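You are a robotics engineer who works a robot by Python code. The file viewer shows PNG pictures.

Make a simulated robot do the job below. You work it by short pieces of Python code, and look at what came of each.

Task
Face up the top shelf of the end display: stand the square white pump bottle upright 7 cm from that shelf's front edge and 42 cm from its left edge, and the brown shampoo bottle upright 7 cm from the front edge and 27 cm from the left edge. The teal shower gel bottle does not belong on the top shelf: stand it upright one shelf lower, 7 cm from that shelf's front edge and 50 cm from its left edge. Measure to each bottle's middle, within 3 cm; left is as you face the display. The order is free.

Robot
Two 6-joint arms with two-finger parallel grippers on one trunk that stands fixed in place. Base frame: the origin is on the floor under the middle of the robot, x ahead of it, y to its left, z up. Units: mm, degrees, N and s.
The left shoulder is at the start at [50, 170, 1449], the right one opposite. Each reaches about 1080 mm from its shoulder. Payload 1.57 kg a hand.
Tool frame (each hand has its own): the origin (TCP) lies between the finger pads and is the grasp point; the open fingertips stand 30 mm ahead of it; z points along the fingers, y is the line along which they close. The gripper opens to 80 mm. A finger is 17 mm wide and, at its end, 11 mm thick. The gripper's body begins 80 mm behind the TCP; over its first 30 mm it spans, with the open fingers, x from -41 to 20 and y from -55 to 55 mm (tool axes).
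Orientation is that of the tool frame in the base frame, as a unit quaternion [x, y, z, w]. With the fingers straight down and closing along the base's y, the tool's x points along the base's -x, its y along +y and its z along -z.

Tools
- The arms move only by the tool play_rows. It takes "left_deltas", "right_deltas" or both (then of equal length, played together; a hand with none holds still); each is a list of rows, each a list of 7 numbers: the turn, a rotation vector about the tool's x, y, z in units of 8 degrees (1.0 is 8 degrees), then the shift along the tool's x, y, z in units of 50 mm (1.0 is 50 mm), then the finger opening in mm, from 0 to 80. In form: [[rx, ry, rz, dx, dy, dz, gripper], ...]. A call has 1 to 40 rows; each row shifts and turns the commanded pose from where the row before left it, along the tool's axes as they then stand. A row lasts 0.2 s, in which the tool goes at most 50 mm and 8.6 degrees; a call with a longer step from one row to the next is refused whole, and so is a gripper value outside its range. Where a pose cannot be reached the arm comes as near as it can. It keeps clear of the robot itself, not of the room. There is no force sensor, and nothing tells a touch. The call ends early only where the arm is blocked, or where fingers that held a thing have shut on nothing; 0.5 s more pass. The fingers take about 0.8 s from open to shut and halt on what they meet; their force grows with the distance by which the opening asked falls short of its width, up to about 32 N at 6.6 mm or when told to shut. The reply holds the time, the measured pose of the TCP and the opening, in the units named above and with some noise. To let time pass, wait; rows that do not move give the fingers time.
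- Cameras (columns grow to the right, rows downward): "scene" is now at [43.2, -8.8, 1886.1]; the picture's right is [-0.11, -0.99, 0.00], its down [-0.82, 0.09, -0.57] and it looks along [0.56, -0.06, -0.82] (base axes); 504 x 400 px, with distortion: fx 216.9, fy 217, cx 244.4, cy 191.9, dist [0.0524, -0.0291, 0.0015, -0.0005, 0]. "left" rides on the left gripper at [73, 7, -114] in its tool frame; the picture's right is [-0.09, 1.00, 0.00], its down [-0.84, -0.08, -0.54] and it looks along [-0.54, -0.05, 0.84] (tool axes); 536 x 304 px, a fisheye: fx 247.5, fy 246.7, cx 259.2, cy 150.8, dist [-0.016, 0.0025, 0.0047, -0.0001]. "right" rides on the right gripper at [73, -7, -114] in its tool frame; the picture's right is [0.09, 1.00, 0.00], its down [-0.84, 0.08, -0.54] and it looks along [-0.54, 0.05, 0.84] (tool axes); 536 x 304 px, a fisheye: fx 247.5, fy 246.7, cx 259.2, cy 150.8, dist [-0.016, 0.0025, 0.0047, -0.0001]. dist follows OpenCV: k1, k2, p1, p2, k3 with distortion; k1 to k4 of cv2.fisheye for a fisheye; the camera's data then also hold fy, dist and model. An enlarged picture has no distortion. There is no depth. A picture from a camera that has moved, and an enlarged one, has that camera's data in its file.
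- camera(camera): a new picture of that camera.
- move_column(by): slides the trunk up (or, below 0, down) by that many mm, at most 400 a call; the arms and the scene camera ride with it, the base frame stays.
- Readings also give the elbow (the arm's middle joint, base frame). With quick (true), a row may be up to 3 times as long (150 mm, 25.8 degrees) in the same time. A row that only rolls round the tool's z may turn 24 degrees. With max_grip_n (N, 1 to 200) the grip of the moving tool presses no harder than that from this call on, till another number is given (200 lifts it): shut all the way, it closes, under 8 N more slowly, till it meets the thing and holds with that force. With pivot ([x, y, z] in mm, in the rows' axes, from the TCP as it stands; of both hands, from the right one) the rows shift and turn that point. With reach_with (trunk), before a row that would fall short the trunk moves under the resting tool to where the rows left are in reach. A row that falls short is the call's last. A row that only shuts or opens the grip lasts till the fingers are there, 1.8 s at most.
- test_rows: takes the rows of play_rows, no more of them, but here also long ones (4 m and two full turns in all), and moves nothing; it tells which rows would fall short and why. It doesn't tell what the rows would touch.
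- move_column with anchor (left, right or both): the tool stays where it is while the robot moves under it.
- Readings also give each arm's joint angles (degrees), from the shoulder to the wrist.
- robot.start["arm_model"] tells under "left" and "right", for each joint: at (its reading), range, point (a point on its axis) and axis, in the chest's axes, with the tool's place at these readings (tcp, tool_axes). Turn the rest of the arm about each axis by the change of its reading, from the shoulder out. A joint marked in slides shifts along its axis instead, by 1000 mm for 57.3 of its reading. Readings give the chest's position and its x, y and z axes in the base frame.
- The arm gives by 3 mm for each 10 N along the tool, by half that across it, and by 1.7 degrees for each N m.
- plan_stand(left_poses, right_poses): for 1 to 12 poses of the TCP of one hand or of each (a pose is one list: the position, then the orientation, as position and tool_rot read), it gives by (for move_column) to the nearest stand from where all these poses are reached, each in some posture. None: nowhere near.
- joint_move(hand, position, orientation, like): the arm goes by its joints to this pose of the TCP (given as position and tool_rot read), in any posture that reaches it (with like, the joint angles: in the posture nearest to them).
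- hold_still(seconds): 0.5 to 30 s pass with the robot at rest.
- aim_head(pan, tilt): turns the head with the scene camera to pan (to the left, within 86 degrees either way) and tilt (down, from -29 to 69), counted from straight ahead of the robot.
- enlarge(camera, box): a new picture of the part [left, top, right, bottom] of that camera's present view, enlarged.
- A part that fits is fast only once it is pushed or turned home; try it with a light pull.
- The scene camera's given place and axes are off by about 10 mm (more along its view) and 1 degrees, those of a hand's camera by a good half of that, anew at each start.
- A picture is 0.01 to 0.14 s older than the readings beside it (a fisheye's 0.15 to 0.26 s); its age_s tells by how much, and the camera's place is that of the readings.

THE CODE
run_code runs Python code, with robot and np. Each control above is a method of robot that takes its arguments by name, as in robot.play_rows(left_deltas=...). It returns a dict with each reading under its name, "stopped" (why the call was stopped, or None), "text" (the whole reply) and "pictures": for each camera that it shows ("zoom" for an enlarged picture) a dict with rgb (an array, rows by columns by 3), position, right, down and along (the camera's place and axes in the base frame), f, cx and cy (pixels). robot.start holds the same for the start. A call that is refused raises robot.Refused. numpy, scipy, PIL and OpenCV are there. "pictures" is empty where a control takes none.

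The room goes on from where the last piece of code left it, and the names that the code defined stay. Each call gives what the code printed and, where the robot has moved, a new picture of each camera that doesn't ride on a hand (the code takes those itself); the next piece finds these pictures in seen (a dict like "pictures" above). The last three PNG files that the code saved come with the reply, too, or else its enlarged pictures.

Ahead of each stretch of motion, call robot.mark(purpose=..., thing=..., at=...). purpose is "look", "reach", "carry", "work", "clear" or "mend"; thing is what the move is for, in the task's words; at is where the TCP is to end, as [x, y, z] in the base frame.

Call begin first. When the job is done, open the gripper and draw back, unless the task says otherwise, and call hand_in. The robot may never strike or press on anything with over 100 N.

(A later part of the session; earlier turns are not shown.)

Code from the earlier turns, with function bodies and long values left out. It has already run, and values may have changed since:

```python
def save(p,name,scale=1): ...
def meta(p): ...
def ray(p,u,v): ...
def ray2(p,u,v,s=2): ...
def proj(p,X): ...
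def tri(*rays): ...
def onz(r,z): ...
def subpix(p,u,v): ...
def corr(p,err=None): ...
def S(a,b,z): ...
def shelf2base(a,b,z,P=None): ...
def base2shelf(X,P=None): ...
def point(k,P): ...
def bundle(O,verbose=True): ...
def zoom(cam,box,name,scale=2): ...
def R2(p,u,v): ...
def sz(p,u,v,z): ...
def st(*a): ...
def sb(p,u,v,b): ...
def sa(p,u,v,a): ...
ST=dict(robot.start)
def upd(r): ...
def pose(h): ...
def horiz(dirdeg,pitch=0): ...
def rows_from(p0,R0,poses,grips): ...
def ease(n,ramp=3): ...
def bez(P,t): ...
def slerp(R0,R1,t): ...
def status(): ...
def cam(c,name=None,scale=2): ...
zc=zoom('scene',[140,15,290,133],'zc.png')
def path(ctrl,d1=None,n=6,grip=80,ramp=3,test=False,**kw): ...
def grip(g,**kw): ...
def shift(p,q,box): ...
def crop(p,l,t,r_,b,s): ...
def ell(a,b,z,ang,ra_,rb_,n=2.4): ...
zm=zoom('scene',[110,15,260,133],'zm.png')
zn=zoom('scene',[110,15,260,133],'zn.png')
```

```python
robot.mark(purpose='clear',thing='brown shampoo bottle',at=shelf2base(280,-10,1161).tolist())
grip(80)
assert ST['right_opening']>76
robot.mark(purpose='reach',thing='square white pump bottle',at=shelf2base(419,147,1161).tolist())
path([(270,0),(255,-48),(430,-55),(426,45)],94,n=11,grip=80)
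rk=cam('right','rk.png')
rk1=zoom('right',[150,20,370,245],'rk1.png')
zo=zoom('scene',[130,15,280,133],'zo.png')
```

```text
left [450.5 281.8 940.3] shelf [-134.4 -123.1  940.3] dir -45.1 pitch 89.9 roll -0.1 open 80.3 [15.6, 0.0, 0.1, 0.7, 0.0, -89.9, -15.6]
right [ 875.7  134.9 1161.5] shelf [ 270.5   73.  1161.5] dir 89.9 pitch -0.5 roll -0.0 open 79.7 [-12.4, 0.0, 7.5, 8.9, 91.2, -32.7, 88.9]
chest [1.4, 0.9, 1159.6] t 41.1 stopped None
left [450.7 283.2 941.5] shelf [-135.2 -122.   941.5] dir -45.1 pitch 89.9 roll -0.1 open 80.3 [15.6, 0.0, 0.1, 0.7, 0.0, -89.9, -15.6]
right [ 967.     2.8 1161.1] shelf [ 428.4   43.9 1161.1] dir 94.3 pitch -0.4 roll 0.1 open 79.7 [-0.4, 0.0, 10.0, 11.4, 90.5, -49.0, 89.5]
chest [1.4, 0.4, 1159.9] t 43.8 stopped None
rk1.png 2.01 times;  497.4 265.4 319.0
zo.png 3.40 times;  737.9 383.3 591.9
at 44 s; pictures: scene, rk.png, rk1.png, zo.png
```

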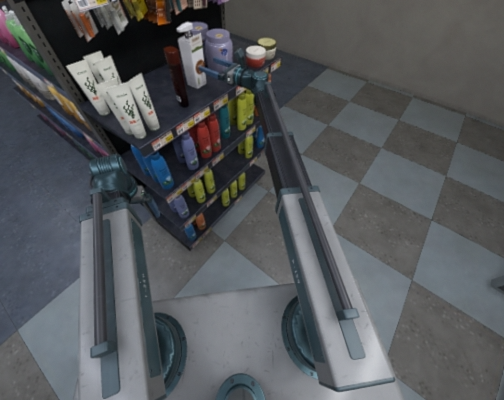

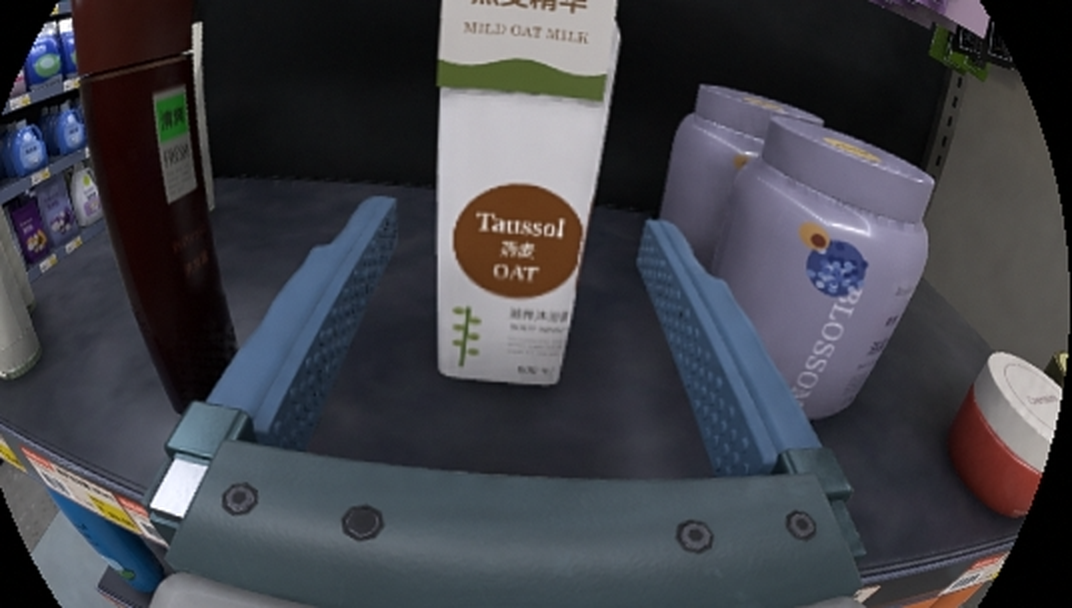

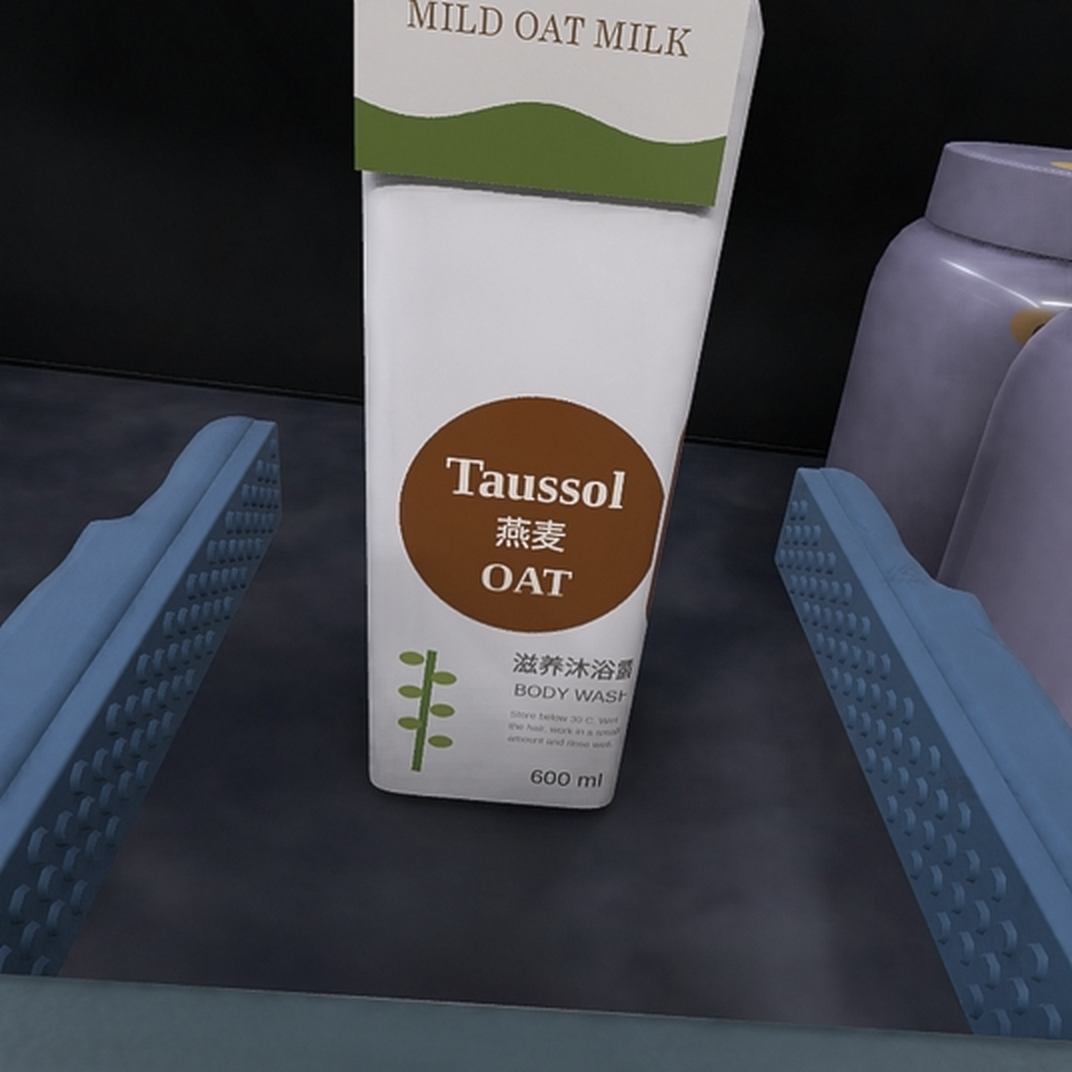

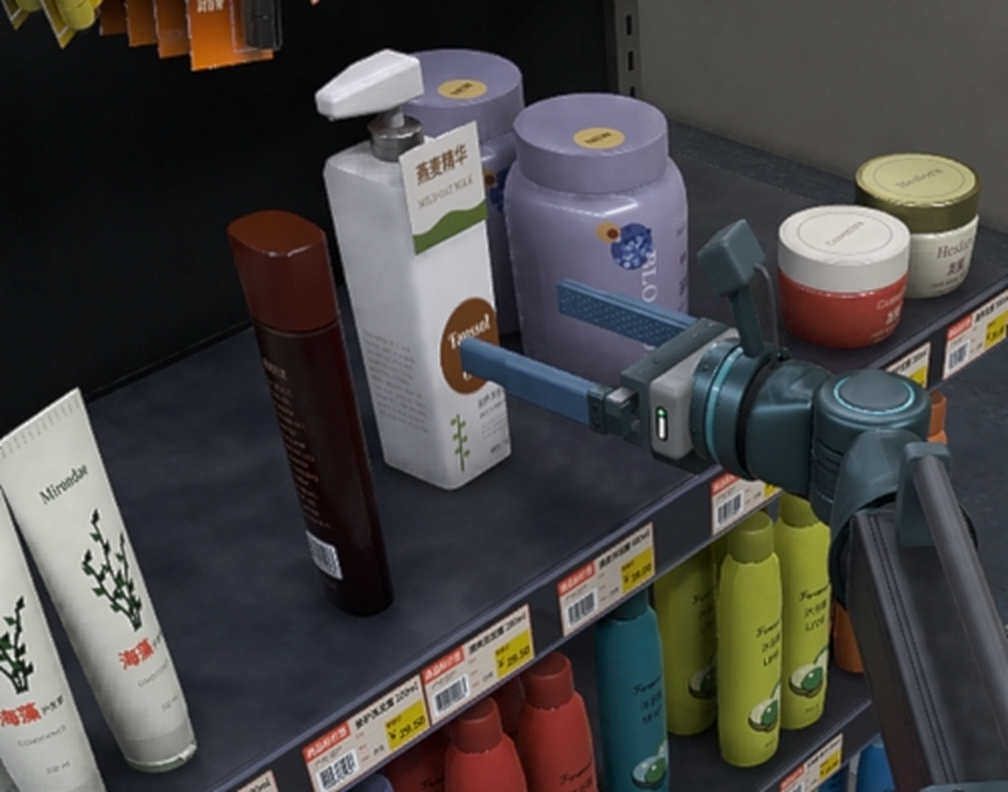

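```python
print('card',st((rk1,355,169),(zo,418,254)),st((rk1,713,207),(zo,487,220)))
print('sides',sb(rk1,364,350,118),sb(rk1,695,378,122))
print('base',sz(rk1,385,794,1054),sz(rk1,595,809,1054),sz(zo,386,462,1055),sz(zo,451,490,1054),sz(zo,511,452,1055))
print('brown',sz(zo,275,233,1258))
```

```text
card (array([ 388.2,  108.2, 1201.5]), [0.3, 0.3]) (array([ 449. ,  112.7, 1200.6]), [1.1, 1.1])
sides [ 387.8  118.  1168.2] [ 452.9  122.  1169.1]
base [ 393.7  118.5 1054. ] [ 447.9  122.9 1054. ] [ 388.5  175.9 1055. ] [ 393.   119.2 1054. ] [ 451.4  120.6 1055. ]
brown [ 268.7   71.5 1258. ]
at 44 s; pictures: none, as the robot has not moved
```

```python
robot.mark(purpose='reach',thing='square white pump bottle',at=shelf2base(419,147,1161).tolist())
path([(422.5,85),(418.7,147)],94.2,n=7,grip=80)
grip(0,max_grip_n=32)
rl=cam('right','rl.png')
zp=zoom('scene',[130,15,280,133],'zp.png')
```

```text
left [450.7 283.3 941.4] shelf [-135.3 -121.9  941.4] dir -45.1 pitch 89.9 roll -0.1 open 80.3 [15.6, 0.0, 0.1, 0.7, 0.0, -89.9, -15.6]
right [1036.3   83.9 1160.1] shelf [ 420.2  150.2 1160.1] dir 93.8 pitch -0.5 roll -0.0 open 79.7 [-5.9, 0.0, 12.1, 13.4, 90.9, -43.0, 89.3]
chest [1.6, 0.5, 1159.9] t 46.1 stopped None
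left [450.7 283.1 941.5] shelf [-135.2 -122.1  941.5] dir -45.1 pitch 89.9 roll -0.1 open 80.3 [15.6, 0.0, 0.1, 0.7, 0.0, -89.9, -15.6]
right [1036.4   83.4 1159.9] shelf [ 420.6  149.9 1159.9] dir 93.7 pitch -0.5 roll 0.1 open 65.8 [-5.9, 0.0, 12.1, 13.4, 90.8, -43.0, 89.4]
chest [1.6, 0.3, 1159.9] t 47.5 stopped None
zp.png 3.40 times;  737.9 383.3 591.9
at 48 s; pictures: scene, rl.png, zp.png
```

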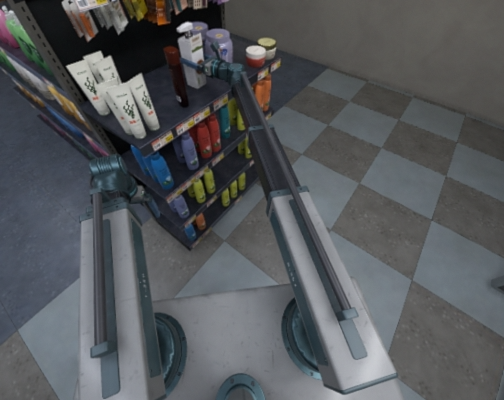

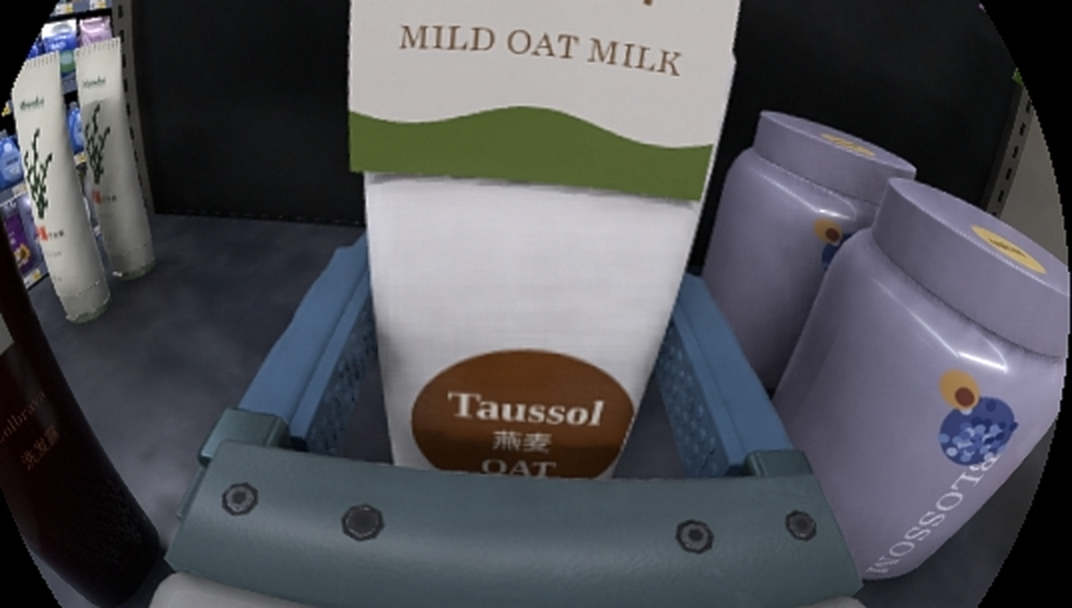

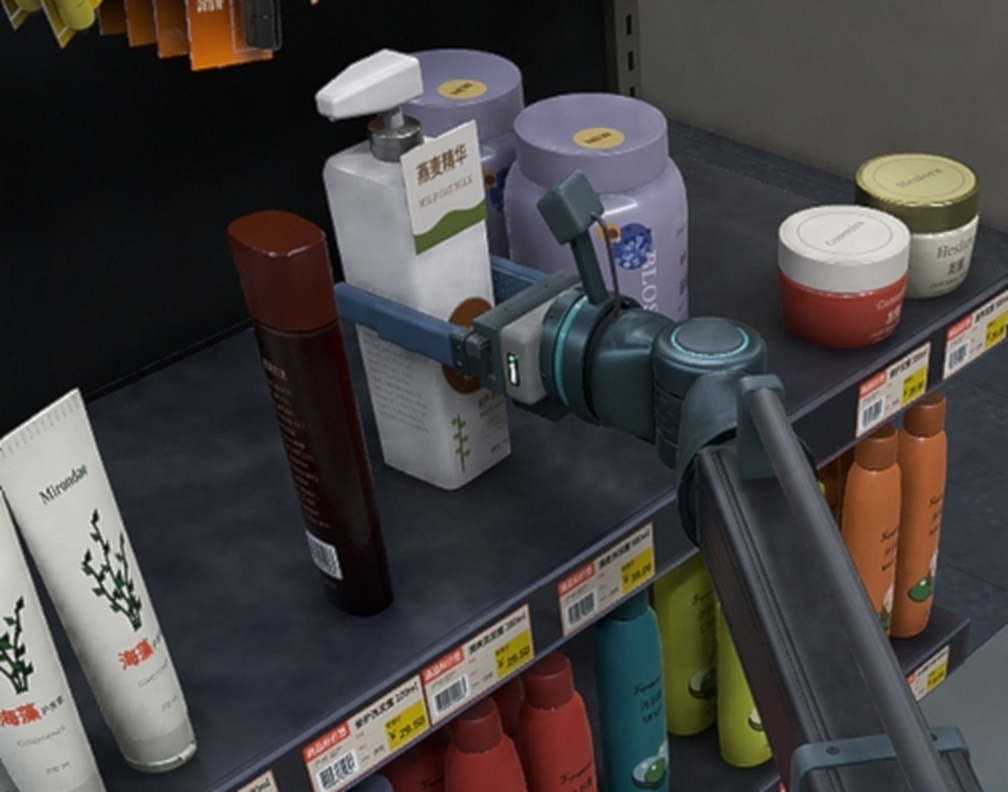

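```python
robot.mark(purpose='carry',thing='square white pump bottle',at=shelf2base(421,75,1160).tolist())
upd(robot.move_column(by=9)); status()
rm=cam('right'); print('slip',shift(rl,rm,(205,170,320,235)))
path([(421,75)],90,n=6,grip=0)
upd(robot.move_column(by=-9.5)); status()
rn=cam('right','rn.png'); print('slip',shift(rl,rn,(205,170,320,235)))
zq=zoom('scene',[130,15,280,133],'zq.png')
```

```text
left [450.7 282.3 948.9] shelf [-134.6 -122.6  948.9] dir -45.1 pitch 89.9 roll -0.1 open 80.3 [15.6, 0.0, 0.1, 0.7, 0.0, -89.9, -15.6]
right [1035.9   84.  1170.6] shelf [ 419.9  150.  1170.6] dir 93.8 pitch -0.7 roll 0.2 open 65.8 [-6.0, 0.0, 12.0, 13.4, 91.1, -43.0, 89.0]
chest [2.3, 0.5, 1169.1] t 48.3 stopped None
slip (1.0, [0.0, -0.019999999552965164])
left [450.5 282.1 949. ] shelf [-134.6 -122.9  949. ] dir -45.1 pitch 89.9 roll -0.1 open 80.3 [15.6, 0.0, 0.1, 0.7, 0.0, -89.9, -15.6]
right [ 983.1   30.7 1170.2] shelf [ 420.1   75.  1170.2] dir 90.4 pitch -0.7 roll 0.0 open 65.8 [-3.2, 0.0, 10.2, 11.5, 91.2, -42.4, 89.0]
chest [2.0, 0.3, 1169.1] t 50.5 stopped None
left [450.1 282.  940.6] shelf [-134.8 -123.3  940.6] dir -45.1 pitch 89.9 roll -0.1 open 80.3 [15.6, 0.0, 0.1, 0.6, 0.0, -89.9, -15.6]
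right [ 982.    31.3 1162.5] shelf [ 418.9   74.6 1162.5] dir 90.7 pitch -0.4 roll 0.0 open 65.8 [-3.2, 0.0, 10.2, 11.5, 90.9, -42.3, 89.2]
chest [1.6, 1.1, 1160.8] t 51.4 stopped None
slip (0.991, [0.0, 0.029999999329447746])
zq.png 3.40 times;  737.9 383.3 591.9
at 51 s; pictures: scene, rn.png, zq.png
```

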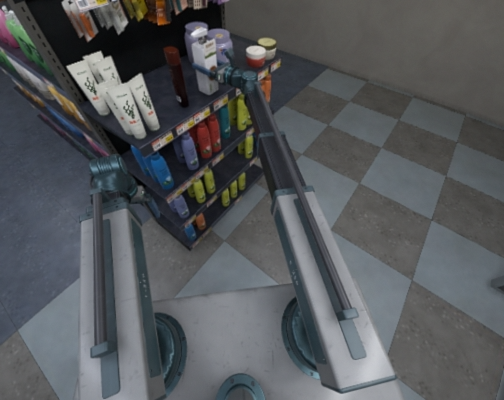

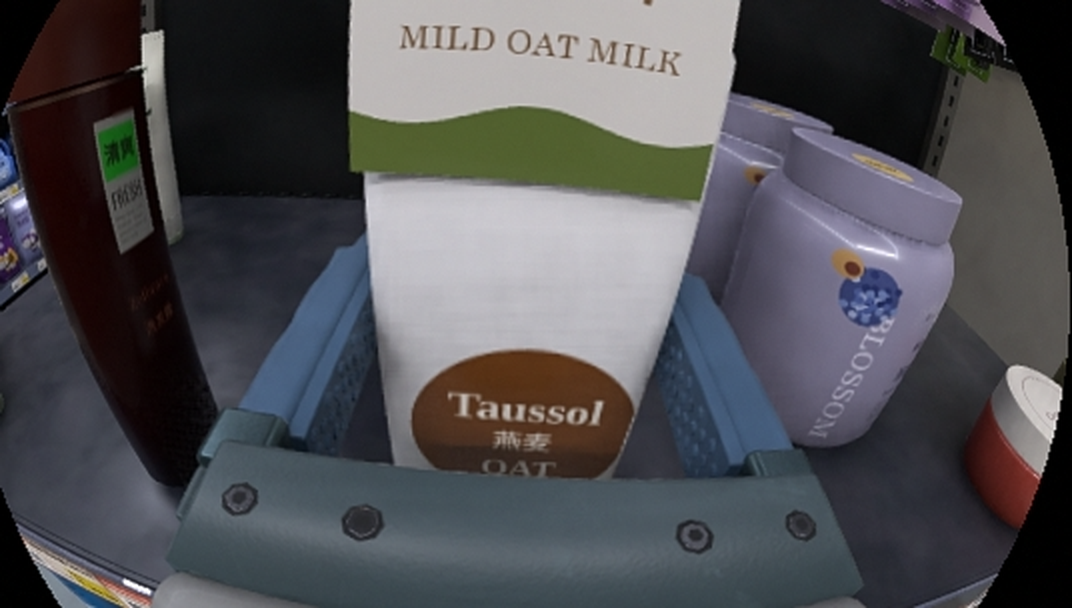

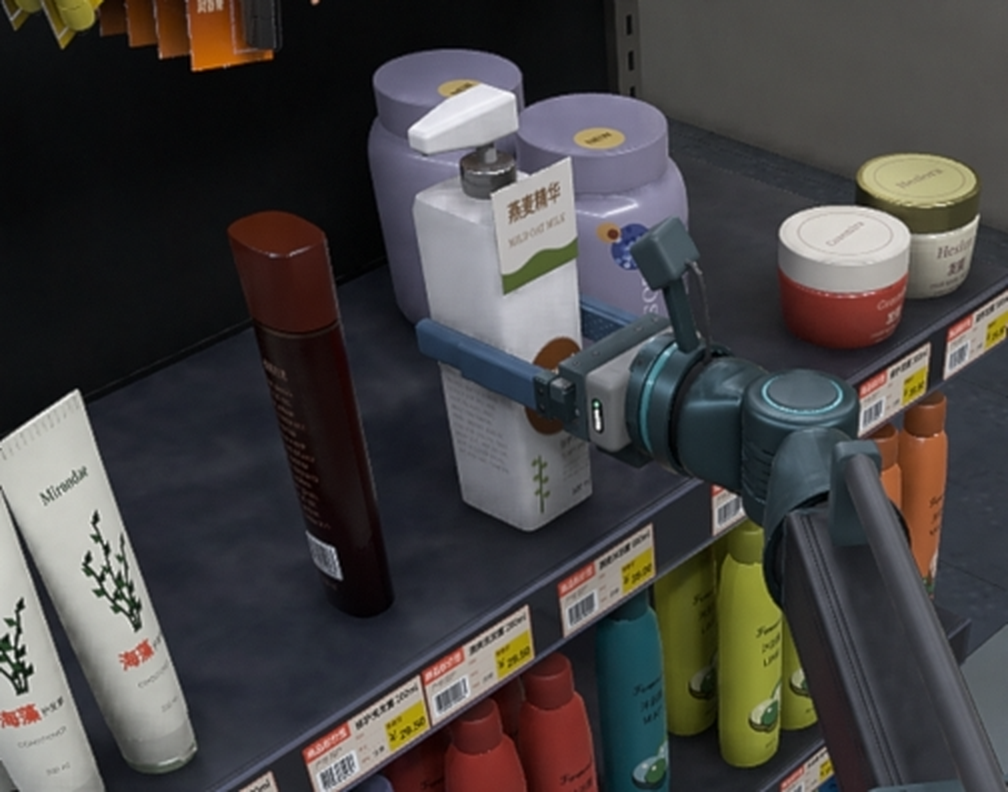

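```python
robot.mark(purpose='clear',thing='square white pump bottle',at=shelf2base(421,-115,1161).tolist())
grip(80)
assert ST['right_opening']>77
d=np.diff(np.r_[0,ease(9)])*190
r=upd(robot.play_rows(right_deltas=[[0,0,0,0,0,float(-x/50),80] for x in d])); status()
ro=cam('right','ro.png')
zr=zoom('scene',[110,15,280,149],'zr.png')
zs=zoom('scene',[130,85,290,211],'zs.png')
```

```text
left [449.1 281.8 938.9] shelf [-135.4 -124.1  938.9] dir -45.1 pitch 89.9 roll -0.1 open 80.3 [15.6, 0.0, 0.1, 0.7, 0.0, -89.9, -15.6]
right [ 981.8   31.  1162.3] shelf [ 419.    74.3 1162.3] dir 90.0 pitch -0.5 roll 0.0 open 79.9 [-3.3, 0.0, 10.2, 11.4, 91.0, -41.8, 89.2]
chest [1.2, 1.2, 1159.5] t 52.1 stopped None
left [449.2 281.5 939. ] shelf [-135.1 -124.3  939. ] dir -45.1 pitch 89.9 roll -0.1 open 80.3 [15.6, 0.0, 0.1, 0.7, 0.0, -89.9, -15.6]
right [ 848.6 -102.6 1160.2] shelf [ 418.9 -114.4 1160.2] dir 90.0 pitch -0.4 roll -0.0 open 79.9 [7.9, 0.0, 6.5, 7.7, 90.5, -53.0, 89.6]
chest [0.9, 1.0, 1159.5] t 54.9 stopped None
zr.png 3.01 times;  651.9 397.1 522.1
zs.png 3.17 times;  687.5 358.8 335.2
at 55 s; pictures: scene, ro.png, zr.png, zs.png
```

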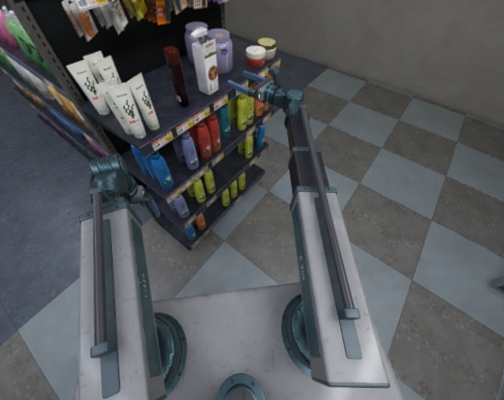

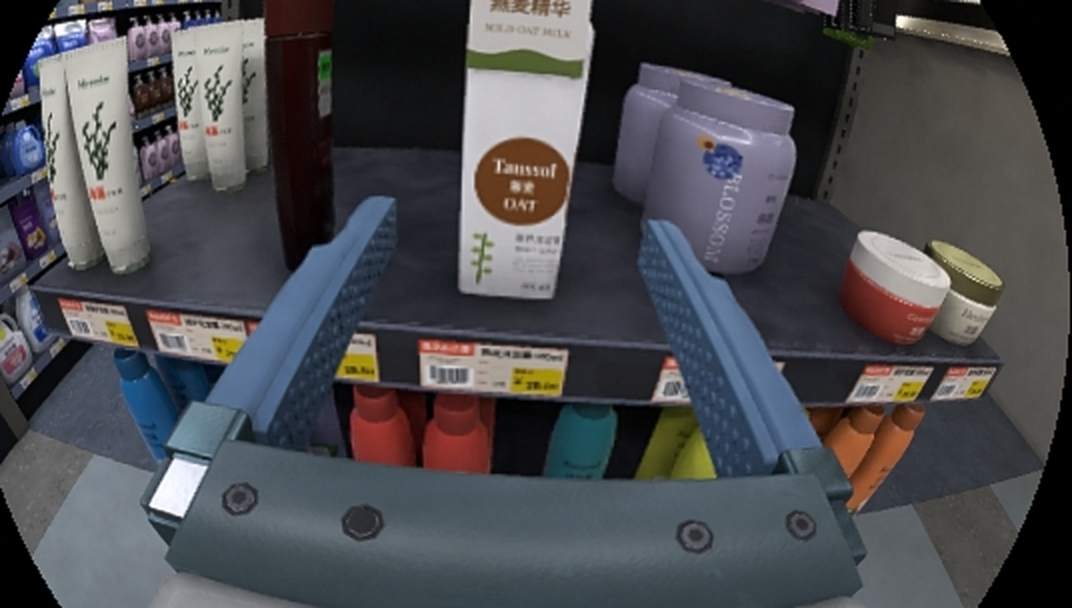

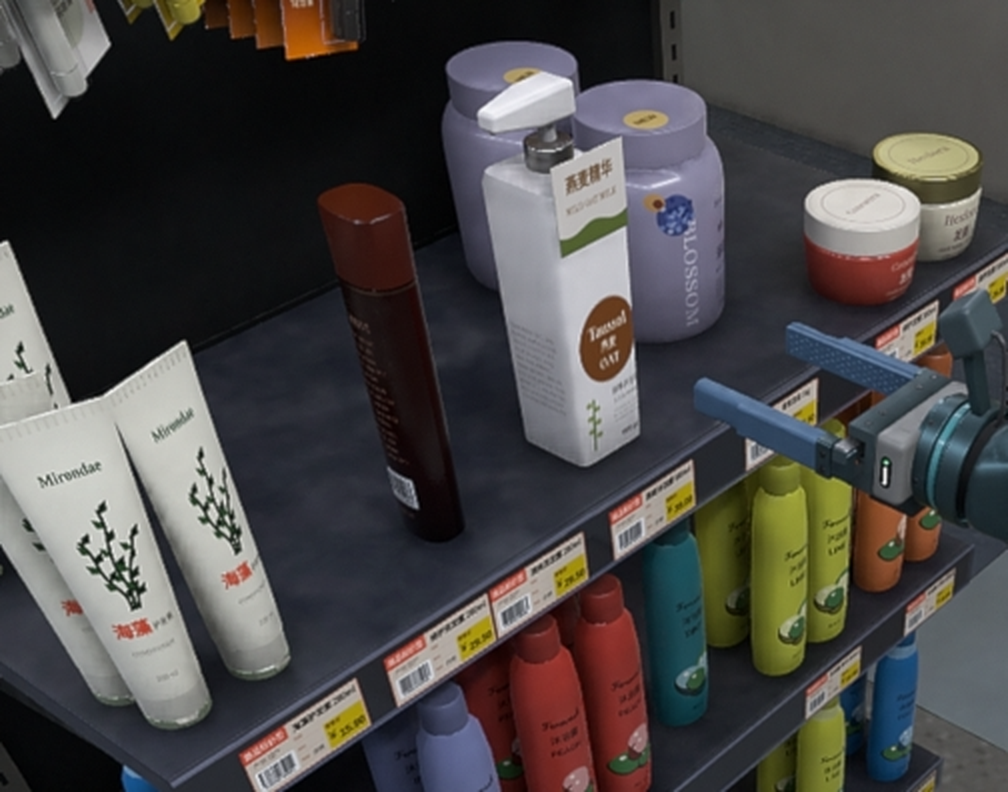

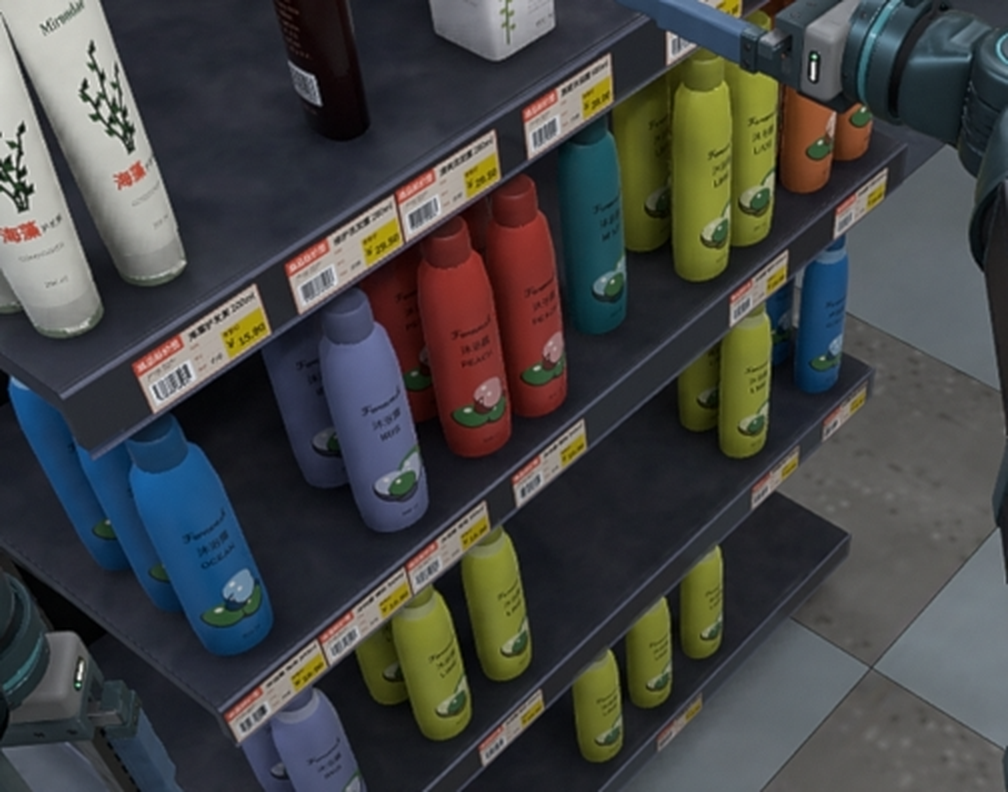

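```python
print('corners',sz(zs,59,400,1053),sz(zs,219,716,746),sz(ro,30,287,1053),sz(ro,1001,361,1053))
print('white',(sz(zr,527,440,1055)+sz(zr,640,434,1055))/2)
print('brown',sz(zr,361,203,1258))
print('teal base near point',sz(zs,598,334,745),'(was, relative to middle)',sz(zc,487,519,1053.5)-[436,66,0])
```

```text
corners [  -1.2    1.6 1053. ] [ -2.8  -2.7 746. ] [   2.2    1.9 1053. ] [ 907.3    6.  1053. ]
white [ 418.4   72.9 1055. ]
brown [ 269.8   71.3 1258. ]
teal base near point [483.4  56.8 745. ] (was, relative to middle) [ -17.6  -14.3 1053.5]
at 55 s; pictures: none, as the robot has not moved
```

Request:
hand_in()

```text
Handed in.
```

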